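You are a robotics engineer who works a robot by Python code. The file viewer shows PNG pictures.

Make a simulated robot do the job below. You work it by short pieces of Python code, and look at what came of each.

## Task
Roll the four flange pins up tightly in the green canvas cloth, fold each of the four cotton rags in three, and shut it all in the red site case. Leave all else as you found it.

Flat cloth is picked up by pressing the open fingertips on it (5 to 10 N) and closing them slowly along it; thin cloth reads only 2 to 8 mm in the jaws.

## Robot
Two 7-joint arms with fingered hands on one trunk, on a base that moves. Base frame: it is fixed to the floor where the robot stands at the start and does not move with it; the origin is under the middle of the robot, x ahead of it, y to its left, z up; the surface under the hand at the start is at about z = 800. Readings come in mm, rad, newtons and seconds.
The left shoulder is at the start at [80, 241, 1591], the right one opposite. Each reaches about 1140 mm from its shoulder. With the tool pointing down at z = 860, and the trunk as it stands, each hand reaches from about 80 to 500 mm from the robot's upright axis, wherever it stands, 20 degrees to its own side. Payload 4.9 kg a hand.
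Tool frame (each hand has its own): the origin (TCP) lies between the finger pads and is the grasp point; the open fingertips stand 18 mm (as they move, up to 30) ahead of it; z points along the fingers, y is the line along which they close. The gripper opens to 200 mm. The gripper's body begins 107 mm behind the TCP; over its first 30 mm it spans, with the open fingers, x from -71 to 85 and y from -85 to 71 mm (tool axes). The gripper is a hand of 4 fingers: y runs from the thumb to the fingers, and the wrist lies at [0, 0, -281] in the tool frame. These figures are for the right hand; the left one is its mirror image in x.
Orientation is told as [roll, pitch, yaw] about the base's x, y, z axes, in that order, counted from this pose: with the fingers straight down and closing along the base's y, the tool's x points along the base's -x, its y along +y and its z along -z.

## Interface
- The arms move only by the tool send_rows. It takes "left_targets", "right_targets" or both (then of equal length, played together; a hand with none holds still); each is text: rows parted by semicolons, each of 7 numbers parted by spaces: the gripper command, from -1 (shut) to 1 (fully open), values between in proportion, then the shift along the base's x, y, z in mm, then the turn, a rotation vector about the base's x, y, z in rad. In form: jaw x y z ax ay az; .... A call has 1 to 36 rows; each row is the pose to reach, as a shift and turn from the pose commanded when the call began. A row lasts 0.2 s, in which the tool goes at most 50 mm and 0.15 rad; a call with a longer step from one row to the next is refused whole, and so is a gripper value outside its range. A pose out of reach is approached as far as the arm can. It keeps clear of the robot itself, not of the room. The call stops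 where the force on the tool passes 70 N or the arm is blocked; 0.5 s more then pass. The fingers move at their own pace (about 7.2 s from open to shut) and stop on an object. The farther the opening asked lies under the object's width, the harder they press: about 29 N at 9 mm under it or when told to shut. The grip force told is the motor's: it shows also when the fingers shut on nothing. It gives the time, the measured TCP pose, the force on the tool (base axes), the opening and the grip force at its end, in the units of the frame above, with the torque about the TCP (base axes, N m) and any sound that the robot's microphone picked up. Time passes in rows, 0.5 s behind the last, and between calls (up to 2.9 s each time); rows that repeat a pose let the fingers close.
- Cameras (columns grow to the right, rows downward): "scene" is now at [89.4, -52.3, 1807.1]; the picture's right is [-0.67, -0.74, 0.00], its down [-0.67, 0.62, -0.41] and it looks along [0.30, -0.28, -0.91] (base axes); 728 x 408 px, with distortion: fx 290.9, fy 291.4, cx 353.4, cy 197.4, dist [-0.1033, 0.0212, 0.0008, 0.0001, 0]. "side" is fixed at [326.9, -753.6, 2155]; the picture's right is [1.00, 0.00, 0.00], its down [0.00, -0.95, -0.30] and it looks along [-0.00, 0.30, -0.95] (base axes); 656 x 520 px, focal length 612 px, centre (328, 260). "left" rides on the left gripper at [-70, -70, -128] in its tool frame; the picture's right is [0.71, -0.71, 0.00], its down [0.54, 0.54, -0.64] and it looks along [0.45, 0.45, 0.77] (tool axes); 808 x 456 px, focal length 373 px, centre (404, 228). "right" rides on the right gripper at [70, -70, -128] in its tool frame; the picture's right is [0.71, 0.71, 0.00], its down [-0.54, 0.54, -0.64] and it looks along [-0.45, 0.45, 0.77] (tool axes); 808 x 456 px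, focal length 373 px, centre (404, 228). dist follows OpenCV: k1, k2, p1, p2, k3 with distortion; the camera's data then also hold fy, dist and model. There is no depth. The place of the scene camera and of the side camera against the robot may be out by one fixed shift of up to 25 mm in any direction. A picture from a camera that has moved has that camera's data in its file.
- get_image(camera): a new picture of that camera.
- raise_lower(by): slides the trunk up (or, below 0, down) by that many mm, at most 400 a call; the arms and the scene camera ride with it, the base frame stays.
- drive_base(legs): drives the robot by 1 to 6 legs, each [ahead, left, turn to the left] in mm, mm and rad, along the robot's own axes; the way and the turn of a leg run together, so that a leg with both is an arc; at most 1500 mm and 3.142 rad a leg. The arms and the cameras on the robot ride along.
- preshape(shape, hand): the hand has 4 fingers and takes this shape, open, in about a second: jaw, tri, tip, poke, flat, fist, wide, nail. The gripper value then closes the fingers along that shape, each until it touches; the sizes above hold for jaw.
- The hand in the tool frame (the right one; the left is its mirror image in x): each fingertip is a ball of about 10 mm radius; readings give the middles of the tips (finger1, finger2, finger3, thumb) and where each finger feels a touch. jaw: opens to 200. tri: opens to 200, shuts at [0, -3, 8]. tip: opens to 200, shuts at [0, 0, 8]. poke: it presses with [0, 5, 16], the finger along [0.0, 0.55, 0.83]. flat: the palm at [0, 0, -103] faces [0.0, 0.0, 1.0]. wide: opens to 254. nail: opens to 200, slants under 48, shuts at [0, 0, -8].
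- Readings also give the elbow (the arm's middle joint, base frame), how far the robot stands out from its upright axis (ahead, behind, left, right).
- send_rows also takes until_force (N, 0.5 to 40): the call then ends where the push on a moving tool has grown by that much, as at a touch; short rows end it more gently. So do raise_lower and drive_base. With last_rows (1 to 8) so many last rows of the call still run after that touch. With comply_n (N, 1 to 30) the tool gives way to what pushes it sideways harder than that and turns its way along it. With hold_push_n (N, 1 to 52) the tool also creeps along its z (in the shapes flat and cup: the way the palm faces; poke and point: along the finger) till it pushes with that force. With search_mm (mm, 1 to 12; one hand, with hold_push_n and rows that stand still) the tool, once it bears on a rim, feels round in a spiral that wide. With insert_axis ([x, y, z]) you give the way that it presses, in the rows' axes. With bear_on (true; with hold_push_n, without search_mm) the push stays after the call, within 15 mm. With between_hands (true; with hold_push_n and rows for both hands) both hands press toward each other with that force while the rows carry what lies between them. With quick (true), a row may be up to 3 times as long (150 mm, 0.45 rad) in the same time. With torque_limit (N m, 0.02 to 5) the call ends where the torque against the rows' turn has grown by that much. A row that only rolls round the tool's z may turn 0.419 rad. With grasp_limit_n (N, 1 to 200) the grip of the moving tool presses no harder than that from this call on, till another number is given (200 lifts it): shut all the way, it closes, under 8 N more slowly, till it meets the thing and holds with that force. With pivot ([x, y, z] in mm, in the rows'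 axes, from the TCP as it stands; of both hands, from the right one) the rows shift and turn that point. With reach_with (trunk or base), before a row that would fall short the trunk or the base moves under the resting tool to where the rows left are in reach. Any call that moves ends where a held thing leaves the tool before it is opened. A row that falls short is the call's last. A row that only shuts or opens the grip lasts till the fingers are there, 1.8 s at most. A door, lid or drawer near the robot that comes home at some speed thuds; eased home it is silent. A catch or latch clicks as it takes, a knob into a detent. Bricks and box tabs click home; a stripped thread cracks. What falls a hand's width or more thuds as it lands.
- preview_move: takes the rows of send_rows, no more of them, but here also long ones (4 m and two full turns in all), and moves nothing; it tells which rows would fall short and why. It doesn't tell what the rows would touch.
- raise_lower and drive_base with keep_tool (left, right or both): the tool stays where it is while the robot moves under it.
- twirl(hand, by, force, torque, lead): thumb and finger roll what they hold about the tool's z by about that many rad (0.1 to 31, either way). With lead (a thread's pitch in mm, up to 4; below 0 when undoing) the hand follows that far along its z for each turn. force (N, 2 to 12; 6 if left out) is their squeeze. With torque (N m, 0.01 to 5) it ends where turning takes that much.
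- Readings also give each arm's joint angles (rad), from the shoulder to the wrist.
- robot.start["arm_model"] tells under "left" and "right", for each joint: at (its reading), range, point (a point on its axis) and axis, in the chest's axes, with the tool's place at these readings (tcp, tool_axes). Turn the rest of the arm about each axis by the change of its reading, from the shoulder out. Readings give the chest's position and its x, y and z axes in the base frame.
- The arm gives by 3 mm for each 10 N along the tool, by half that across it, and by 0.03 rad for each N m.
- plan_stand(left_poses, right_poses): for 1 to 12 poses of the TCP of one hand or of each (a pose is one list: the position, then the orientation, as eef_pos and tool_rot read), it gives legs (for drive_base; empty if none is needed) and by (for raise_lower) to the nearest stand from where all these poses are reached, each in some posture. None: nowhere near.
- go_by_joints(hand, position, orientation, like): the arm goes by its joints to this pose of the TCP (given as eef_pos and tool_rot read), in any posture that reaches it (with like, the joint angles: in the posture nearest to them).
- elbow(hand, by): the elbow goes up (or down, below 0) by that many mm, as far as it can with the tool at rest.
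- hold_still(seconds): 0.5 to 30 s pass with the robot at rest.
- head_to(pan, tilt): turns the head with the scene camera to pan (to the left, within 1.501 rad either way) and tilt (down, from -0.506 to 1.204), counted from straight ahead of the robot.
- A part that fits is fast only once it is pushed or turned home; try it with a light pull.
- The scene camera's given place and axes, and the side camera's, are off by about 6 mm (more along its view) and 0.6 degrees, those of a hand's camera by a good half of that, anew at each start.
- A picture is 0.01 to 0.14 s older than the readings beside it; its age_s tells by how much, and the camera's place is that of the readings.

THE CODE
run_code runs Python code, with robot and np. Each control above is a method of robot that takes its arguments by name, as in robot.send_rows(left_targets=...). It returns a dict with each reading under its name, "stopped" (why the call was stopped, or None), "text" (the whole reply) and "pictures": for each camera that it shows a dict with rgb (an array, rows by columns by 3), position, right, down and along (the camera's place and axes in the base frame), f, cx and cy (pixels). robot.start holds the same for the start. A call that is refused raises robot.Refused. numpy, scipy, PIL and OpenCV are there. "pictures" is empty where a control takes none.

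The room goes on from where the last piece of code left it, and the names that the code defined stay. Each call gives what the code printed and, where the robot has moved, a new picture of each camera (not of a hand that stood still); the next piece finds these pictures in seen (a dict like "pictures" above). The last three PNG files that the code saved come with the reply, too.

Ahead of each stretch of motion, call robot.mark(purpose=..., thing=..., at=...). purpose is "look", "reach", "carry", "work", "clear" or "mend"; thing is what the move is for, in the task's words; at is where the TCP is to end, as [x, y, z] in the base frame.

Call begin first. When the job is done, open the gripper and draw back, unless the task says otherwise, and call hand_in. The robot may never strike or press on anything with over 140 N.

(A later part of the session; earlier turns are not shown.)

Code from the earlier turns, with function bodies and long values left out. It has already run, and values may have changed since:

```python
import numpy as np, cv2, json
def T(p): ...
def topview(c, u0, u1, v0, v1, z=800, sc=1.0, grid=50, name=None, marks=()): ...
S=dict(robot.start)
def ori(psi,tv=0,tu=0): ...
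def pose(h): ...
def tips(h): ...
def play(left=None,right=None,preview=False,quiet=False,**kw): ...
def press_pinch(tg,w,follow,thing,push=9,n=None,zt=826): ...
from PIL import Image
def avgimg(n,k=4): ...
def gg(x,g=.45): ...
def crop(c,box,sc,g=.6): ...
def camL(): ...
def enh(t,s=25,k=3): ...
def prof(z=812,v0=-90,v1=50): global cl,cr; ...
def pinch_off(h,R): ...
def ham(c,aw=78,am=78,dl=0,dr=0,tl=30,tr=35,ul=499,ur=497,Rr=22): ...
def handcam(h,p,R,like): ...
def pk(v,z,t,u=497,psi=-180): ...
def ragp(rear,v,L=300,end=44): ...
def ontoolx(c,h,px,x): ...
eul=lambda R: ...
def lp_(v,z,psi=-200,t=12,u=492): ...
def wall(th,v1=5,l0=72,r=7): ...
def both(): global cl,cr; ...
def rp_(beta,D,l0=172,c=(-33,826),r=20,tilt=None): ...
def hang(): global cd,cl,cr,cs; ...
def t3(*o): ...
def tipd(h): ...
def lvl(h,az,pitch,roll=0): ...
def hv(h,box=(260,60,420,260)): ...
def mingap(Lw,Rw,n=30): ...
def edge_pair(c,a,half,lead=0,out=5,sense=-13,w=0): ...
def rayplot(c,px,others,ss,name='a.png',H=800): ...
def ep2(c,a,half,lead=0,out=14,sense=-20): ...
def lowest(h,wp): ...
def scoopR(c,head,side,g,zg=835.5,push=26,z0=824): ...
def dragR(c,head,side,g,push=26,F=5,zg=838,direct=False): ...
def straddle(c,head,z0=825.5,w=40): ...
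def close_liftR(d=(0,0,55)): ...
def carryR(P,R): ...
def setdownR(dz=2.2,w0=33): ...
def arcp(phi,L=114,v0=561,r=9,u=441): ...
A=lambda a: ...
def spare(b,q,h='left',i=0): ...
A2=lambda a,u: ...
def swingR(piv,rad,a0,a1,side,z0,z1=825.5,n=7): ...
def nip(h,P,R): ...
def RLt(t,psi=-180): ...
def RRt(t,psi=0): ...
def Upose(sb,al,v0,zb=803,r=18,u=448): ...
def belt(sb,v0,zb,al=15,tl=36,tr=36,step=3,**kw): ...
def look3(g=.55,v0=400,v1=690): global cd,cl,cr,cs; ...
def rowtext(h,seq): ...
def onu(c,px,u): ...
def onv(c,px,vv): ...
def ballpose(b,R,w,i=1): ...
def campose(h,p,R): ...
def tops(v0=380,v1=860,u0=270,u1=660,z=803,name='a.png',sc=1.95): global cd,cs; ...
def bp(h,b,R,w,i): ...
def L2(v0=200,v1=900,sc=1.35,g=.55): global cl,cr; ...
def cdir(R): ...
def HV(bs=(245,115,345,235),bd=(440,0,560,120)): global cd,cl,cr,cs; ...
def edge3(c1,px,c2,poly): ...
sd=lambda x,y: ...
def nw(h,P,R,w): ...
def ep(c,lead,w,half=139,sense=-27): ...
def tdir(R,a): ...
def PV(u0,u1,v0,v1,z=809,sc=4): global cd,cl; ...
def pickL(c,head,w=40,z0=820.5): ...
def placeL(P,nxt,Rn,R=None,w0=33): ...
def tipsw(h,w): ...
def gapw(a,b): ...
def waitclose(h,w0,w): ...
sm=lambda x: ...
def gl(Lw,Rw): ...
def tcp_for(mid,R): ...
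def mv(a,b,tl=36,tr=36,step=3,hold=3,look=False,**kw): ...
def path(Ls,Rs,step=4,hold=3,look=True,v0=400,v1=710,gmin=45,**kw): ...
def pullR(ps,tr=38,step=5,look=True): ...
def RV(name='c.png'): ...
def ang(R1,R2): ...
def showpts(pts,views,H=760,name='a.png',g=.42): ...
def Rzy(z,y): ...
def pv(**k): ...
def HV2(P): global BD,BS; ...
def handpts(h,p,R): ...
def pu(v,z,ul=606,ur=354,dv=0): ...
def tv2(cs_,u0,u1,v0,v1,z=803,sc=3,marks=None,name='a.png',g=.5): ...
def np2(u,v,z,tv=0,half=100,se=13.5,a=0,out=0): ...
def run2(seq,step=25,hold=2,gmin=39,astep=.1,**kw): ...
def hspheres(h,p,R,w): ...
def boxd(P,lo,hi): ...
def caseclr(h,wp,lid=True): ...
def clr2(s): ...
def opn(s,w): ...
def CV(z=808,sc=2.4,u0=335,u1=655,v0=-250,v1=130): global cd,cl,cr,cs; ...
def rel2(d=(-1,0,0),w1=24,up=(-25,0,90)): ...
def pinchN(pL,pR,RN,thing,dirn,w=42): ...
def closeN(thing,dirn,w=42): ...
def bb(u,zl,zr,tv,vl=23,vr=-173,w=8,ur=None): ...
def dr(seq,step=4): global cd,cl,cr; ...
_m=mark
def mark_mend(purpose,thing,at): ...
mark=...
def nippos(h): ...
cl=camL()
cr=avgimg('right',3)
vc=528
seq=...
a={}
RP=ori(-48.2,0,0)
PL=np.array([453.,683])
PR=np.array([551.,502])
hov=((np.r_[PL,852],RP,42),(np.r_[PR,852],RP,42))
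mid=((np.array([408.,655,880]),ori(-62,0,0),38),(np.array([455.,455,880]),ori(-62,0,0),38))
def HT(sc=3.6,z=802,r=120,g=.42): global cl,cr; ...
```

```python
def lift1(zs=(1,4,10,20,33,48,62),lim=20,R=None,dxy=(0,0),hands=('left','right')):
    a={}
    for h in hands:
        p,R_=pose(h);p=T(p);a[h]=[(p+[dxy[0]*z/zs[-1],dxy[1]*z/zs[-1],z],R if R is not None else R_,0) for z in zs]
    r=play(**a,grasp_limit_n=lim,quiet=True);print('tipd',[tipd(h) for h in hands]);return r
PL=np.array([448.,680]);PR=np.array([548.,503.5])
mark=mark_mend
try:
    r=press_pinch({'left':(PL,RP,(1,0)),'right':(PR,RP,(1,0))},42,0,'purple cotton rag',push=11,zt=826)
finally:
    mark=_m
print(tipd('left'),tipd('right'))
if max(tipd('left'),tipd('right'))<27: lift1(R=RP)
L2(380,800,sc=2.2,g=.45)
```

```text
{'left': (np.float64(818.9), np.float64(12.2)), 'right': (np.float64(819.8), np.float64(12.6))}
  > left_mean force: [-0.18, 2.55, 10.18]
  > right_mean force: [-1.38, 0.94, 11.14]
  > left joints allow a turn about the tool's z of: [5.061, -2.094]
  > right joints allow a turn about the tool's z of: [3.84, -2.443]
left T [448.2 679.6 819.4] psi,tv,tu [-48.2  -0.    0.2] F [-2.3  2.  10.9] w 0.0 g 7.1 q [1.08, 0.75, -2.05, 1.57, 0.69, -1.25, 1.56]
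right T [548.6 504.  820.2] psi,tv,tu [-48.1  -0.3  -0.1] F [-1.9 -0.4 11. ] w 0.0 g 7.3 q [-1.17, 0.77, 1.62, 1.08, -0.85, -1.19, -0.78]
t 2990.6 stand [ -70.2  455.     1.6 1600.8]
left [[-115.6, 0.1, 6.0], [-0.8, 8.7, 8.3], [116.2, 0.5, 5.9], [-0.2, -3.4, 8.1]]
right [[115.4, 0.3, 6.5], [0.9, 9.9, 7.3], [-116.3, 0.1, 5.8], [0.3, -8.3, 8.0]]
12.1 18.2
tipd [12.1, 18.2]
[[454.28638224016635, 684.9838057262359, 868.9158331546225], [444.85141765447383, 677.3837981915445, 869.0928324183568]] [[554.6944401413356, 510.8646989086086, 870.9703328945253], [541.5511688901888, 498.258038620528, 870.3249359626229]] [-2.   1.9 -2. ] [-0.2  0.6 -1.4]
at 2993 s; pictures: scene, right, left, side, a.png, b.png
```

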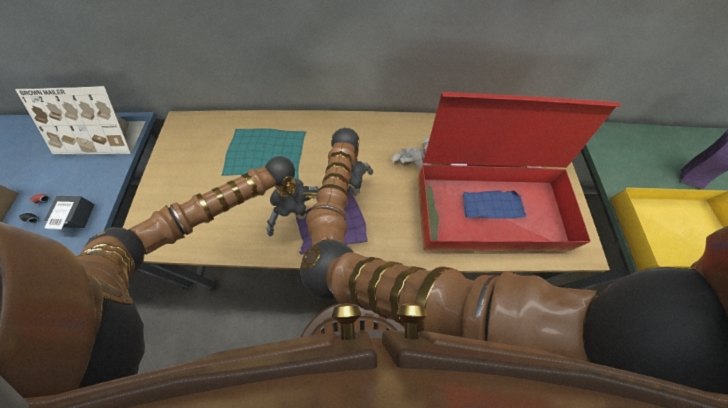

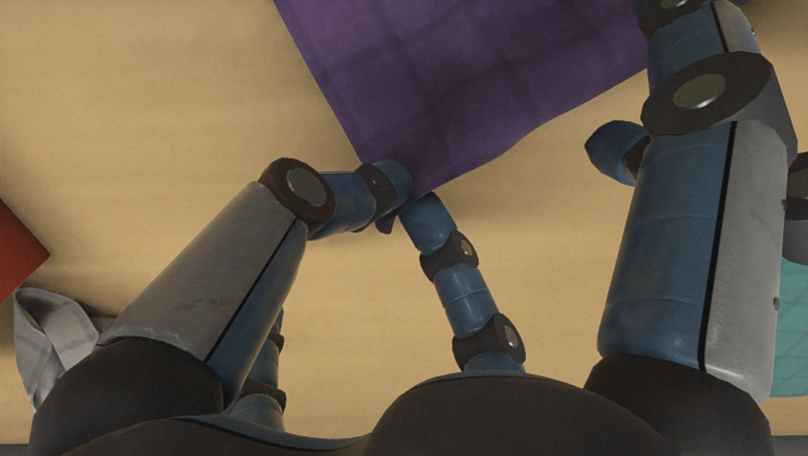

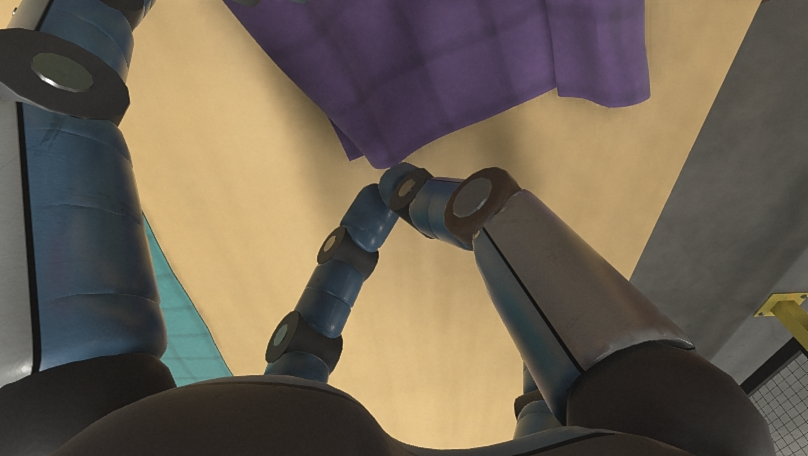

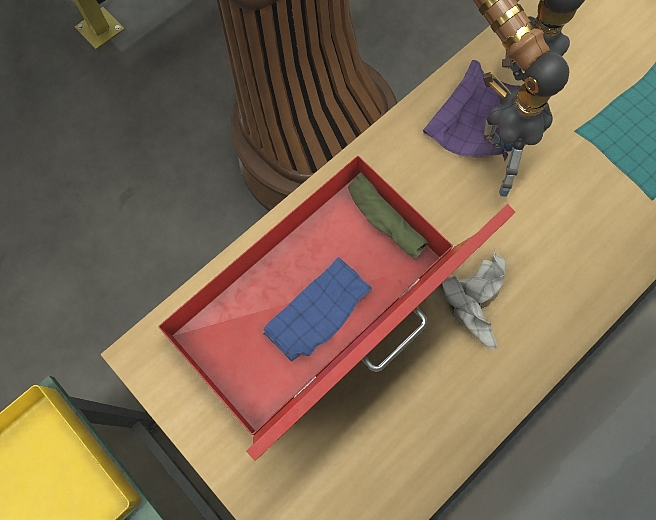

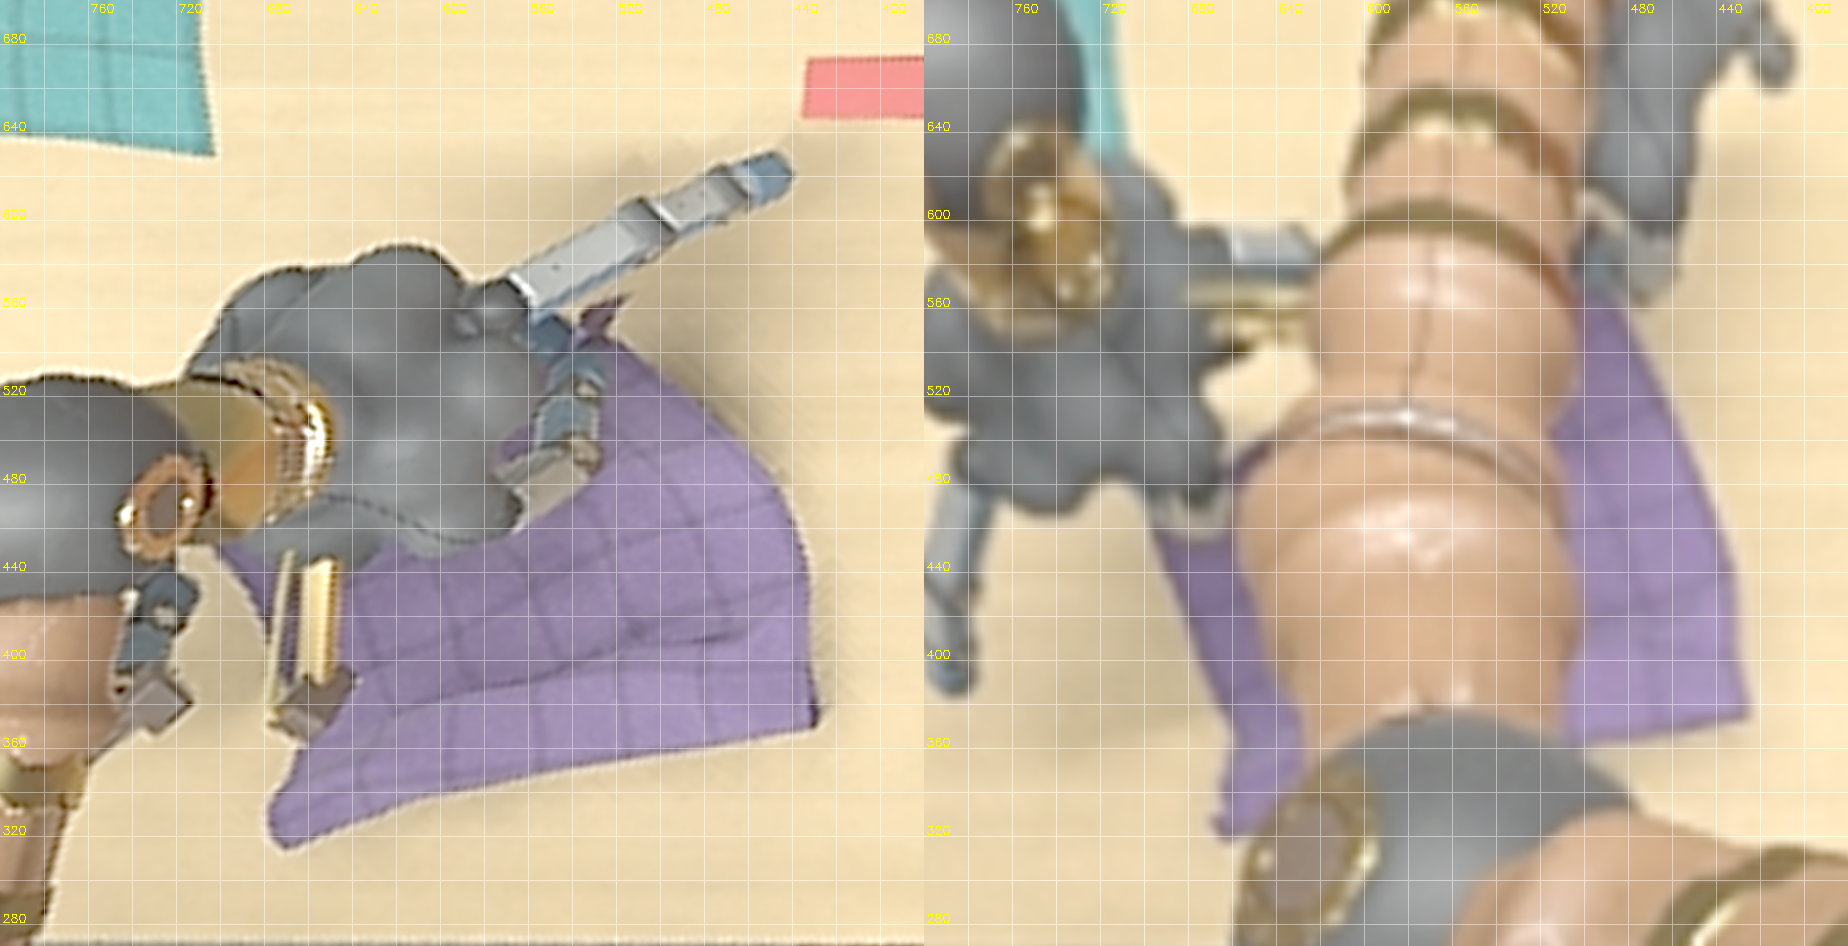

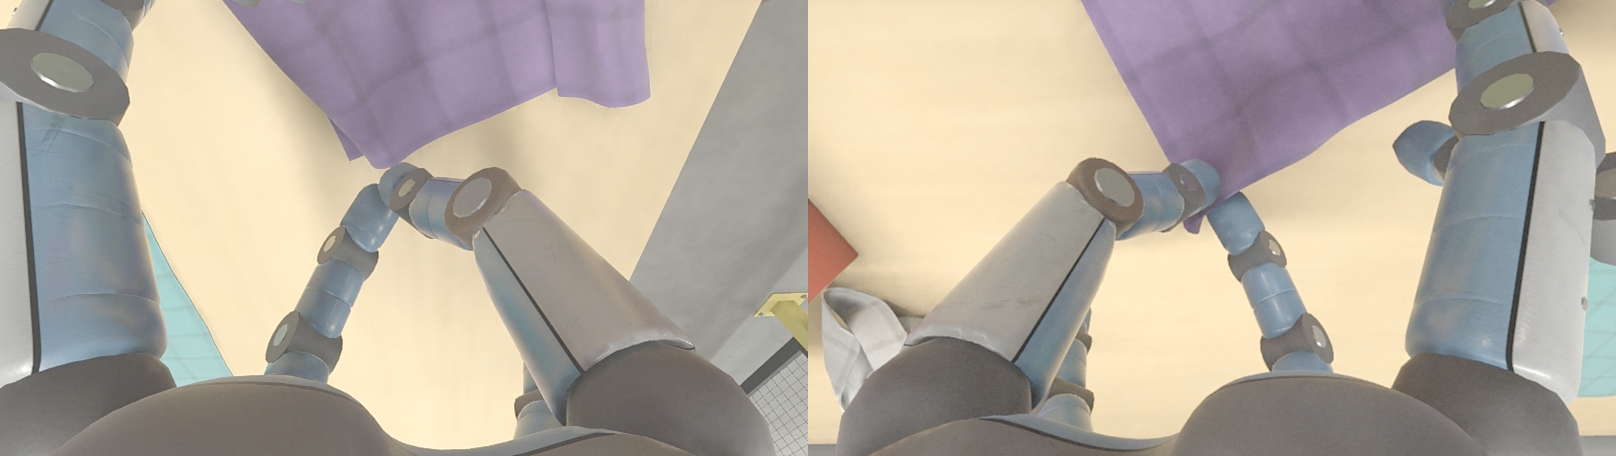

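```python
HT(sc=3.6,z=806)
print(lowest('left',(np.array([448,680,819.]),RP,0)))
```

```text
[813, 811, 813, 811]
at 2993 s; pictures: a.png
```

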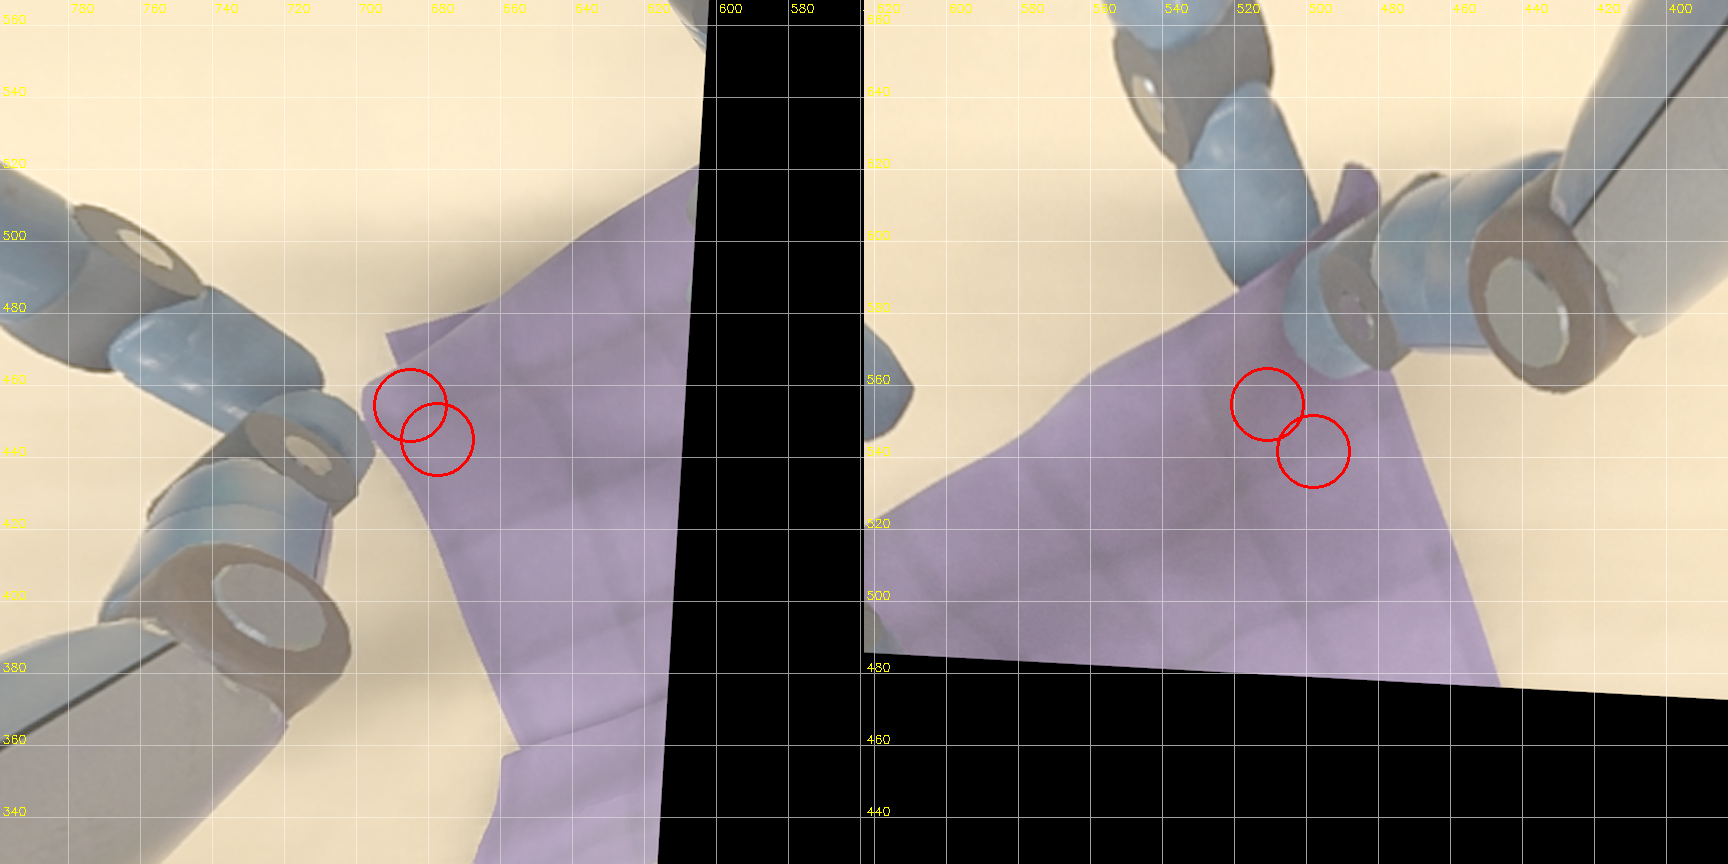

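```python
pR,RR=pose('right');pR=T(pR)
for P in ((458,670),(458,666)):
  for psi in (-48.2,-52,-56):
    for zr in (881,860,845):
        print(P,psi,zr,mingap([(np.r_[P,819.],ori(psi),40)],[(np.r_[pR[:2],zr],RP,0)])[-1],end=' | ')
    print()
```

```text
(458, 670) -48.2 881 (30, 198) | (458, 670) -48.2 860 (39, 193) | (458, 670) -48.2 845 (44, 190) | 
(458, 670) -52 881 (36, 198) | (458, 670) -52 860 (39, 192) | (458, 670) -52 845 (39, 190) | 
(458, 670) -56 881 (34, 198) | (458, 670) -56 860 (34, 192) | (458, 670) -56 845 (33, 190) | 
(458, 666) -48.2 881 (31, 195) | (458, 666) -48.2 860 (39, 189) | (458, 666) -48.2 845 (42, 186) | 
(458, 666) -52 881 (36, 195) | (458, 666) -52 860 (37, 189) | (458, 666) -52 845 (36, 186) | 
(458, 666) -56 881 (31, 194) | (458, 666) -56 860 (32, 189) | (458, 666) -56 845 (31, 186) |
at 2993 s; pictures: none, as the robot has not moved
```

```python
mark('mend','purple cotton rag',[458,668,819])
PL=np.array([458.,668])
seq=[((np.array([452.,676,868]),RP,30),(np.r_[pR[:2],864],RP,0)),((np.r_[PL,848],RP,42),(np.r_[pR[:2],845],RP,0))]
run2(seq,step=12,hold=0)
HT(z=806)
```

```text
gap (42, 199) FL [-0.8  1.7 -1.9] FR [-0.1  0.4  1.1] tipd 61.4 18.2 None
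at 2994 s; pictures: scene, right, left, side, a.png
```

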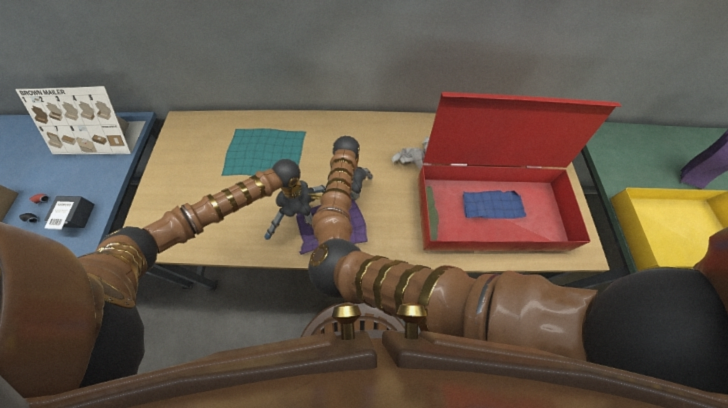

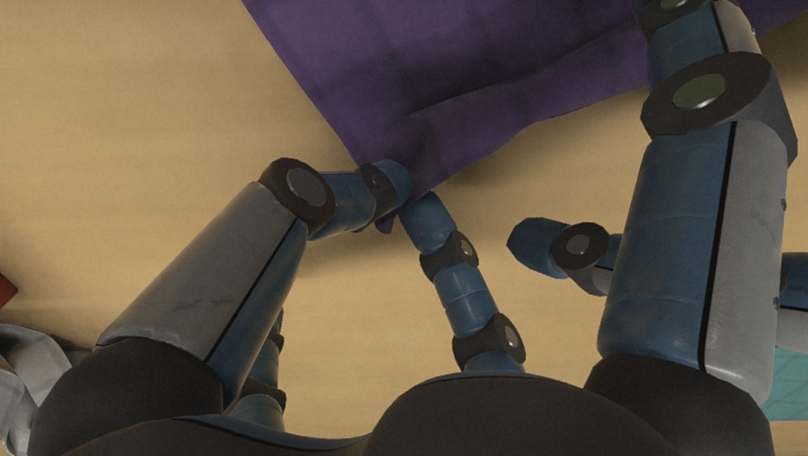

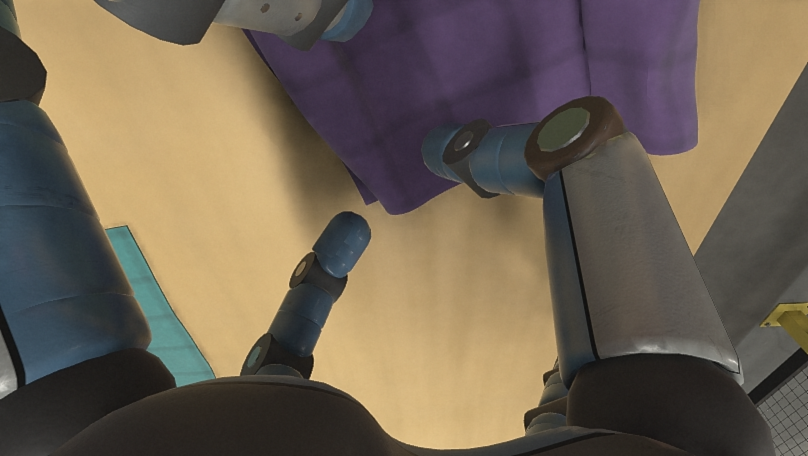

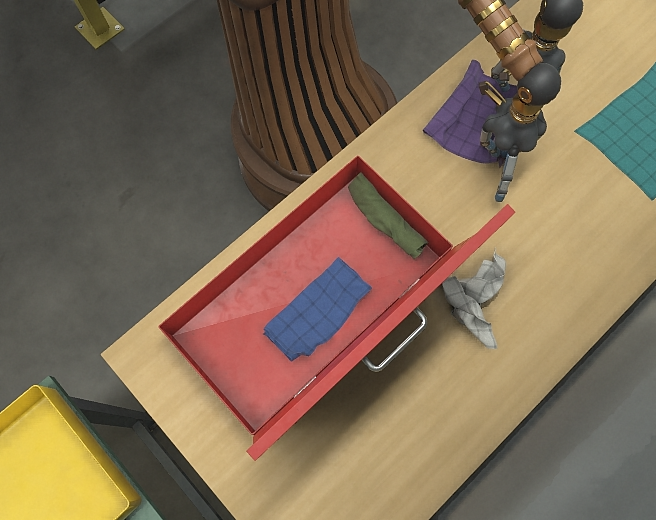

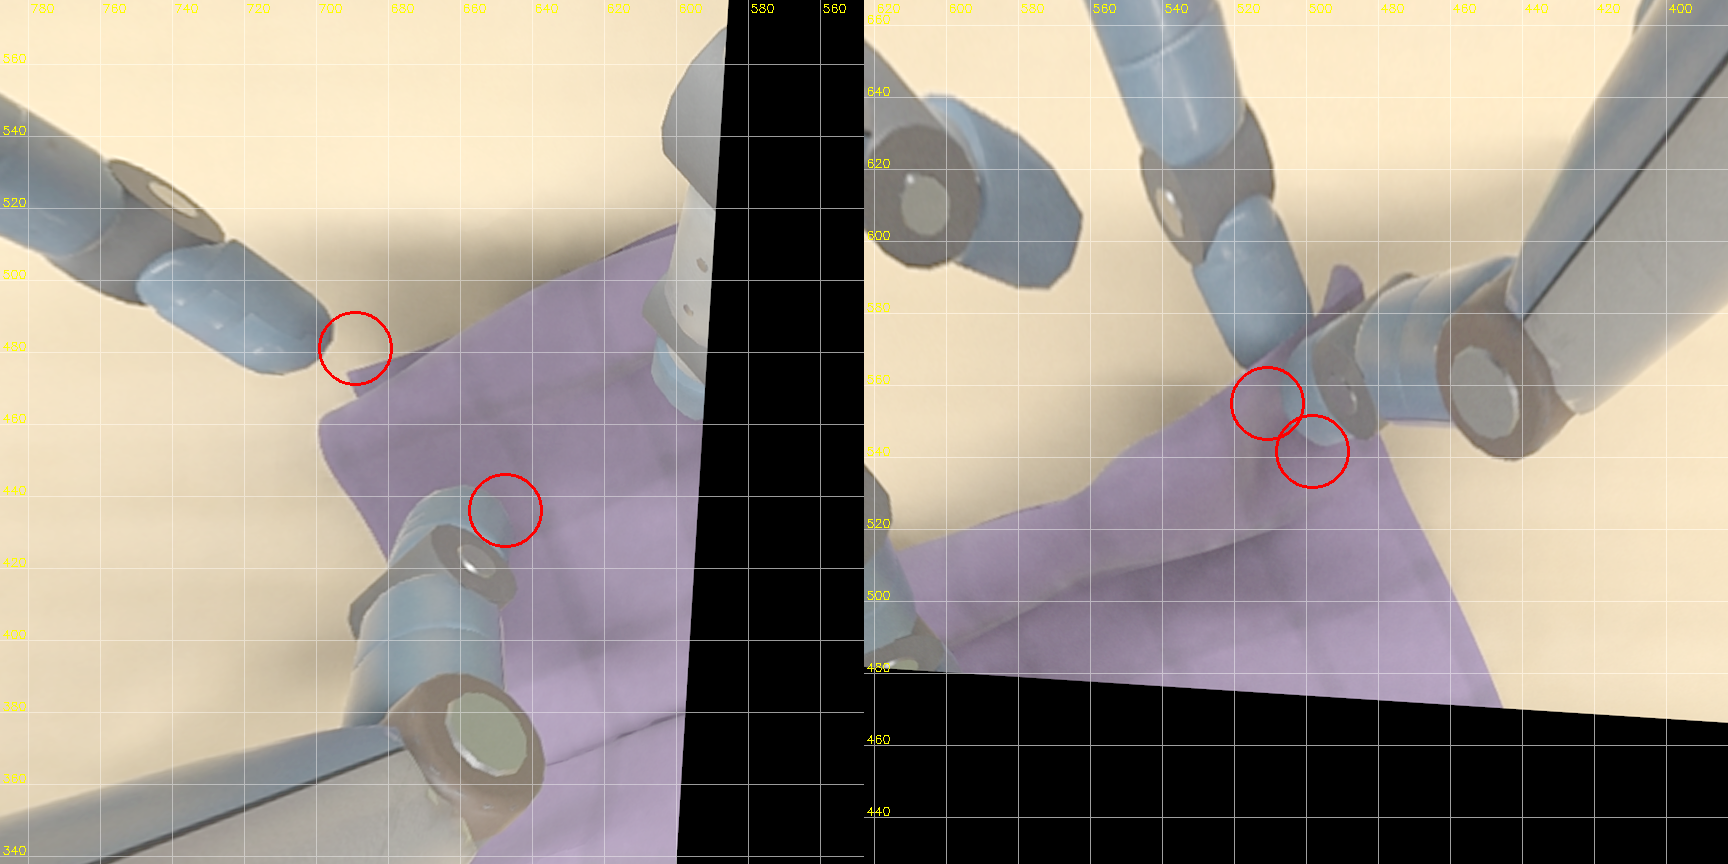

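```python
PL=np.array([459.,666])
print(mingap([(np.r_[PL,819.],RP,40)],[(np.r_[pR[:2],845],RP,0)])[-1])
mark=mark_mend
try:
    r=press_pinch({'left':(PL,RP,(1,0))},42,0,'purple cotton rag',push=10,zt=828)
finally:
    mark=_m
print(tipd('left'),tipd('right'))
if 17.5<tipd('left')<27: lift1(zs=(1,4,10,18,26),R=RP,hands=('left',))
HT(z=806)
```

```text
(31, 186)
{'left': (np.float64(819.0), np.float64(11.9))}
  > left_mean force: [0.86, 0.79, 9.83]
  > right_mean force: [0.32, 0.7, 0.96]
  > left joints allow a turn about the tool's z of: [5.061, -2.618]
left T [458.7 665.8 819.5] psi,tv,tu [-47.8   0.2  -0. ] F [0.7 1.8 9.6] w 1.7 g 6.7 q [1.03, 0.74, -2.01, 1.55, 0.69, -1.27, 1.56]
t 3001.2 stand [ -70.1  455.     1.6 1600.7]
left [[-114.5, 0.3, 5.6], [-0.3, 12.1, 7.7], [128.6, 0.1, 0.3], [0.9, -8.0, 8.4]]
20.1 18.2
tipd [19.4]
at 3003 s; pictures: scene, left, side, a.png
```

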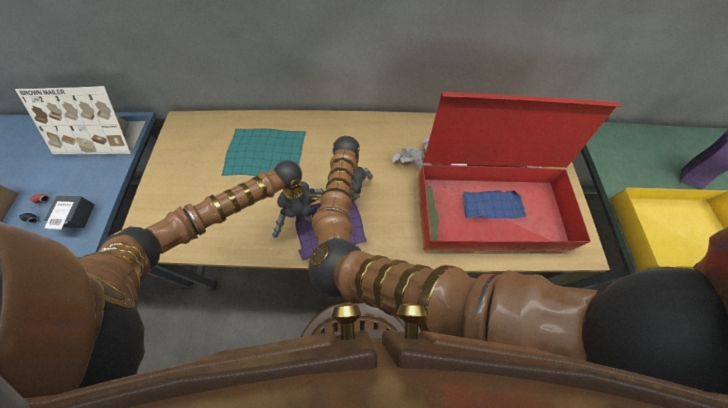

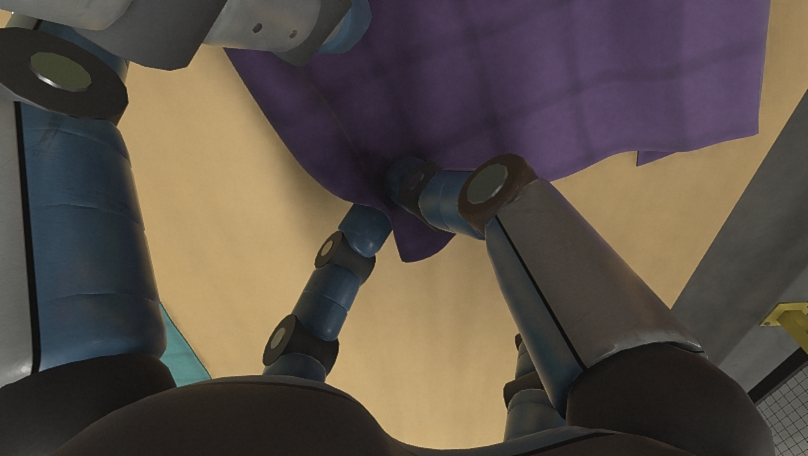

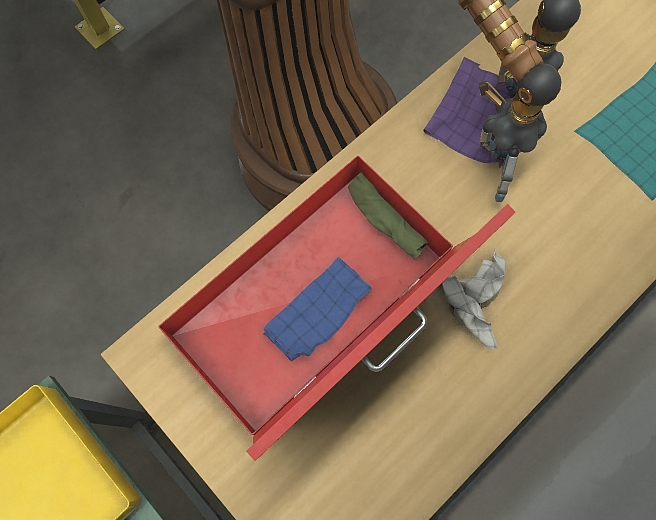

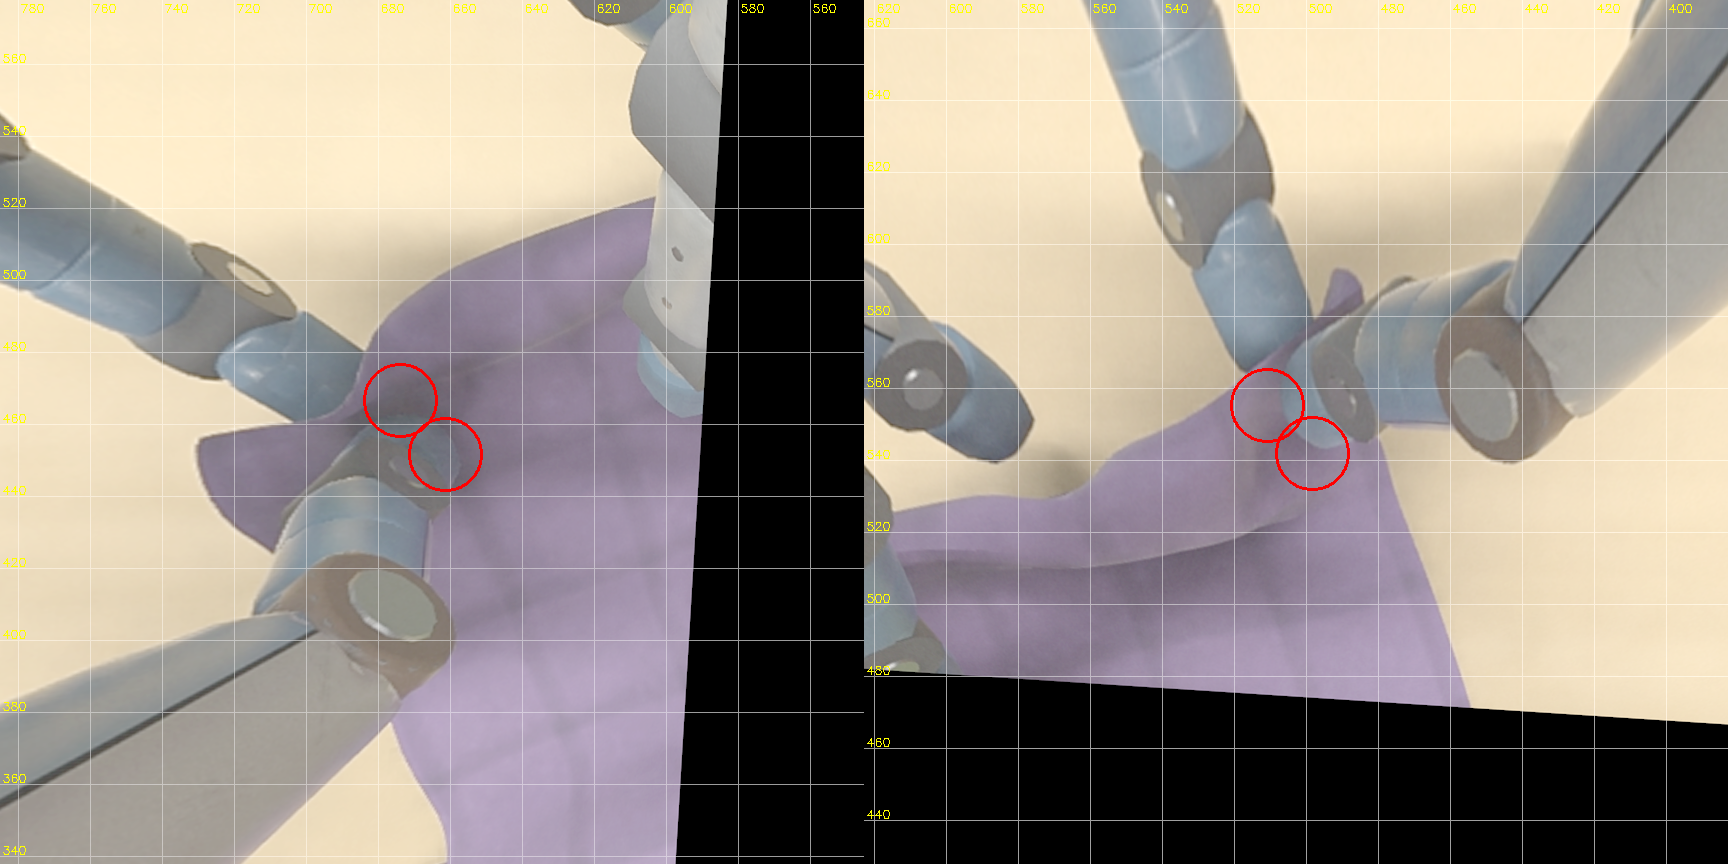

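```python
nl,nr=nippos('left'),nippos('right');c=(nl+nr)/2;d=nl-nr;a0=np.degrees(np.arctan2(-d[0],d[1]));print(c,a0,np.linalg.norm(d))
seq=[np2(c[0]-8,c[1]-6,900,-2,95,a=a0-3),np2(490,565,1000,-8,97,a=14),np2(520,545,1100,-15,98,a=4),np2(590,535,1150,-20,98,a=0)]
print([clr2(s) for s in seq[-1:]])
mark('mend','purple cotton rag',[590,633,1150])
run2(seq,step=32,hold=0)
cs=avgimg('scene',5);cd=avgimg('side',5);cl=camL();cr=avgimg('right',3)
Image.fromarray(np.hstack([gg(cl['rgb'],.45),gg(cr['rgb'],.45)])).save('b.png')
Image.fromarray(np.hstack([crop(cs,(260,70,400,210),5.5,.5),crop(cd,(456,0,656,200),3.85,.5)])).save('a.png')
```

```text
[504.  586.1 835. ] 28.781269266606984 185.83374434525908
[{'skirt': 91, 'lid': 102, 'left': 258}]
gap (42, 186) FL [-1.4  0.3 -1.1] FR [-0.3 -0.2 -0.8] tipd 18.7 18.2 None
at 3007 s; pictures: scene, right, left, side, b.png, a.png
```

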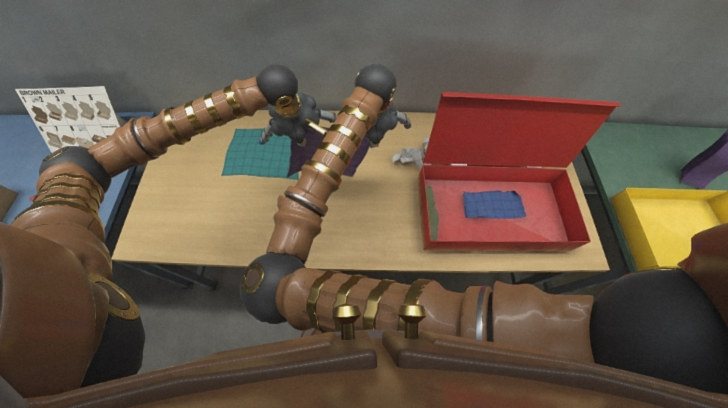

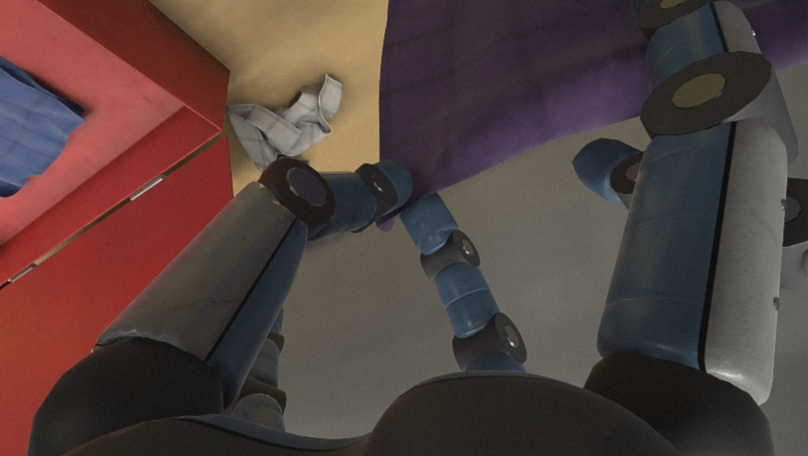

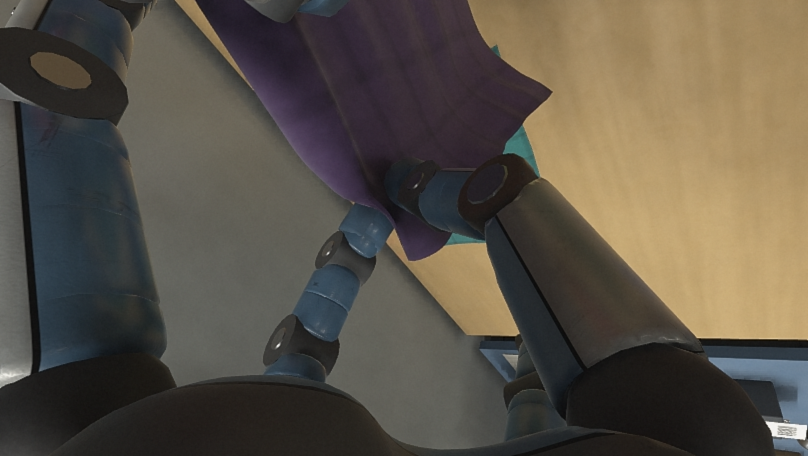

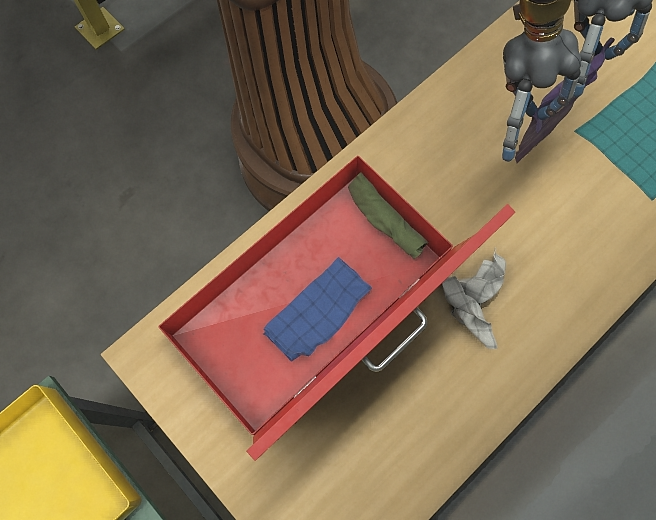

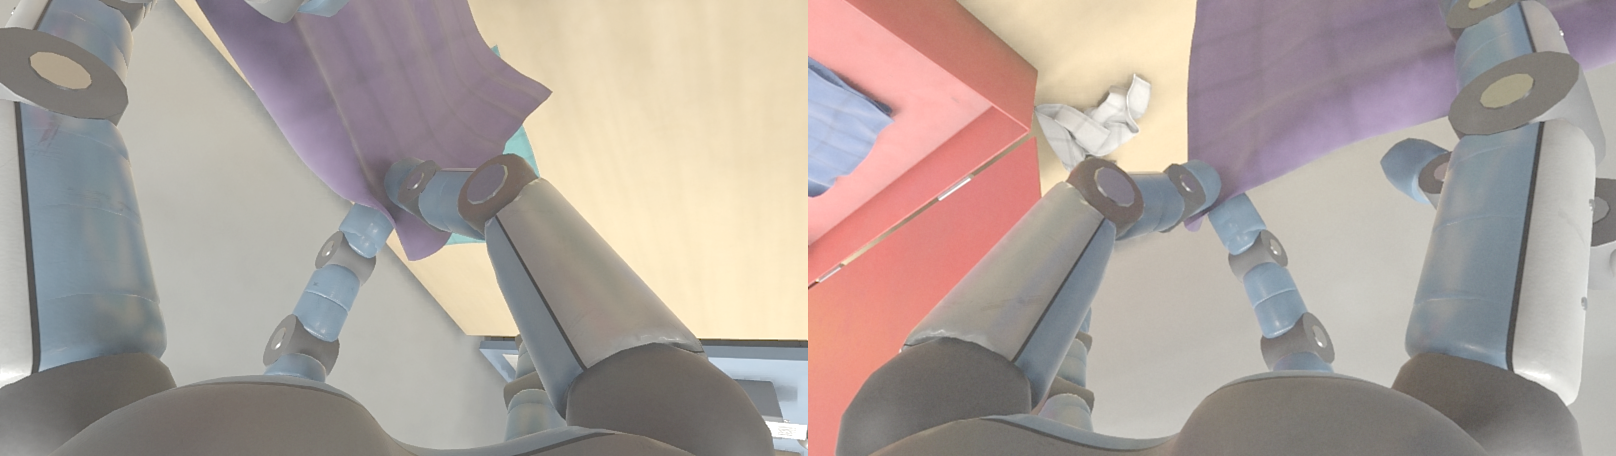

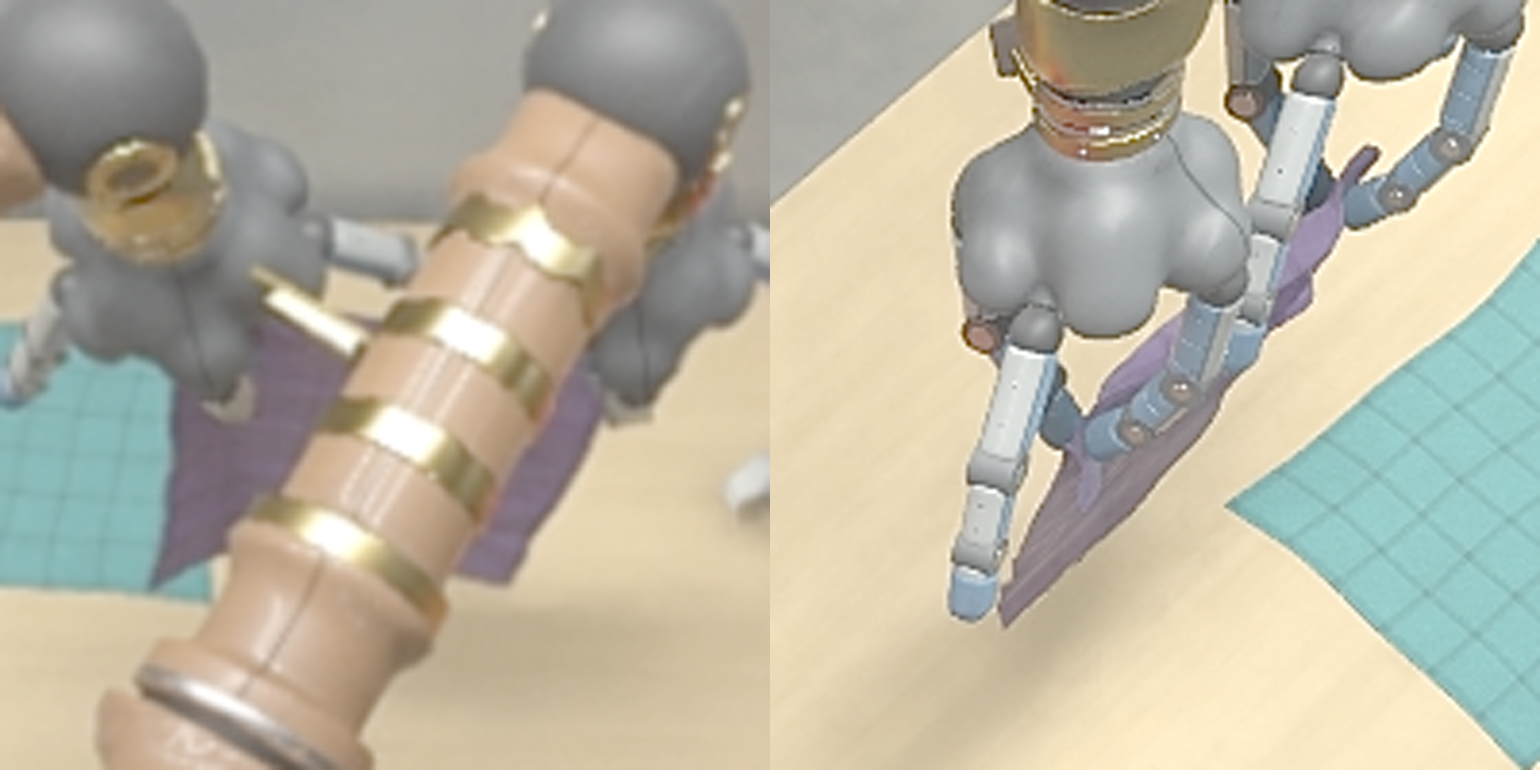

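```python
t3((cs,(353.1,175.8)),(cd,(516.5,162.9)))
t3((cs,(287.6,176.9)),(cl,(552,92)))
print(nippos('left'),nippos('right'),T(S['right_elbow']) if 'right_elbow' in S else [k for k in S if 'elbow' in k])
```

```text
[601. 483. 885.] [1.2, 1.2]
[549. 710. 951.] [0.0, 0.0]
[ 589.5  632.7 1149.7] [ 589.8  437.2 1150.5] [ 104.6  587.6 1367. ]
at 3007 s; pictures: none, as the robot has not moved
```

```python
vc=508
seq=[np2(625,520,1100,-22,98),np2(625,vc,1056,-22,98),np2(590,vc,1015,-17,98),np2(540,vc,970,-12,98),np2(484,vc,922,-6,98),np2(434,vc,880,-2,98),np2(390,vc,845,0,98),np2(356,vc,822,0,98)]
print([clr2(s) for s in seq[:3]],clr2(seq[-1]),lowest('left',seq[-1][0]))
mark('mend','purple cotton rag',[356,vc+98,830])
run2(seq,step=24,hold=1)
L2(340,780,sc=2.1,g=.45)
```

```text
[{'skirt': 61, 'lid': 67, 'back': 207}, {'skirt': 49, 'lid': 53, 'back': 162}, {'skirt': 56, 'lid': 66, 'left': 123}] {'left': 55, 'floor': 58, 'roll': 60} [824, 822, 826, 822]
gap (44, 195) FL [ 0.4  1.  -0.5] FR [ 0.3 -0.1 -0.6] tipd 19.4 18.2 None
[[365.76905518122425, 607.2924019199975, 823.2655436689624], [346.7232214164989, 603.9178448107143, 821.6258545146906]] [[365.18043494765385, 412.7509243054335, 822.6802146131952], [347.63169972969087, 407.88352981600724, 822.016615988928]] [ 0.4  1.  -0.5] [ 0.3 -0.1 -0.6]
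at 3012 s; pictures: scene, right, left, side, a.png, b.png
```

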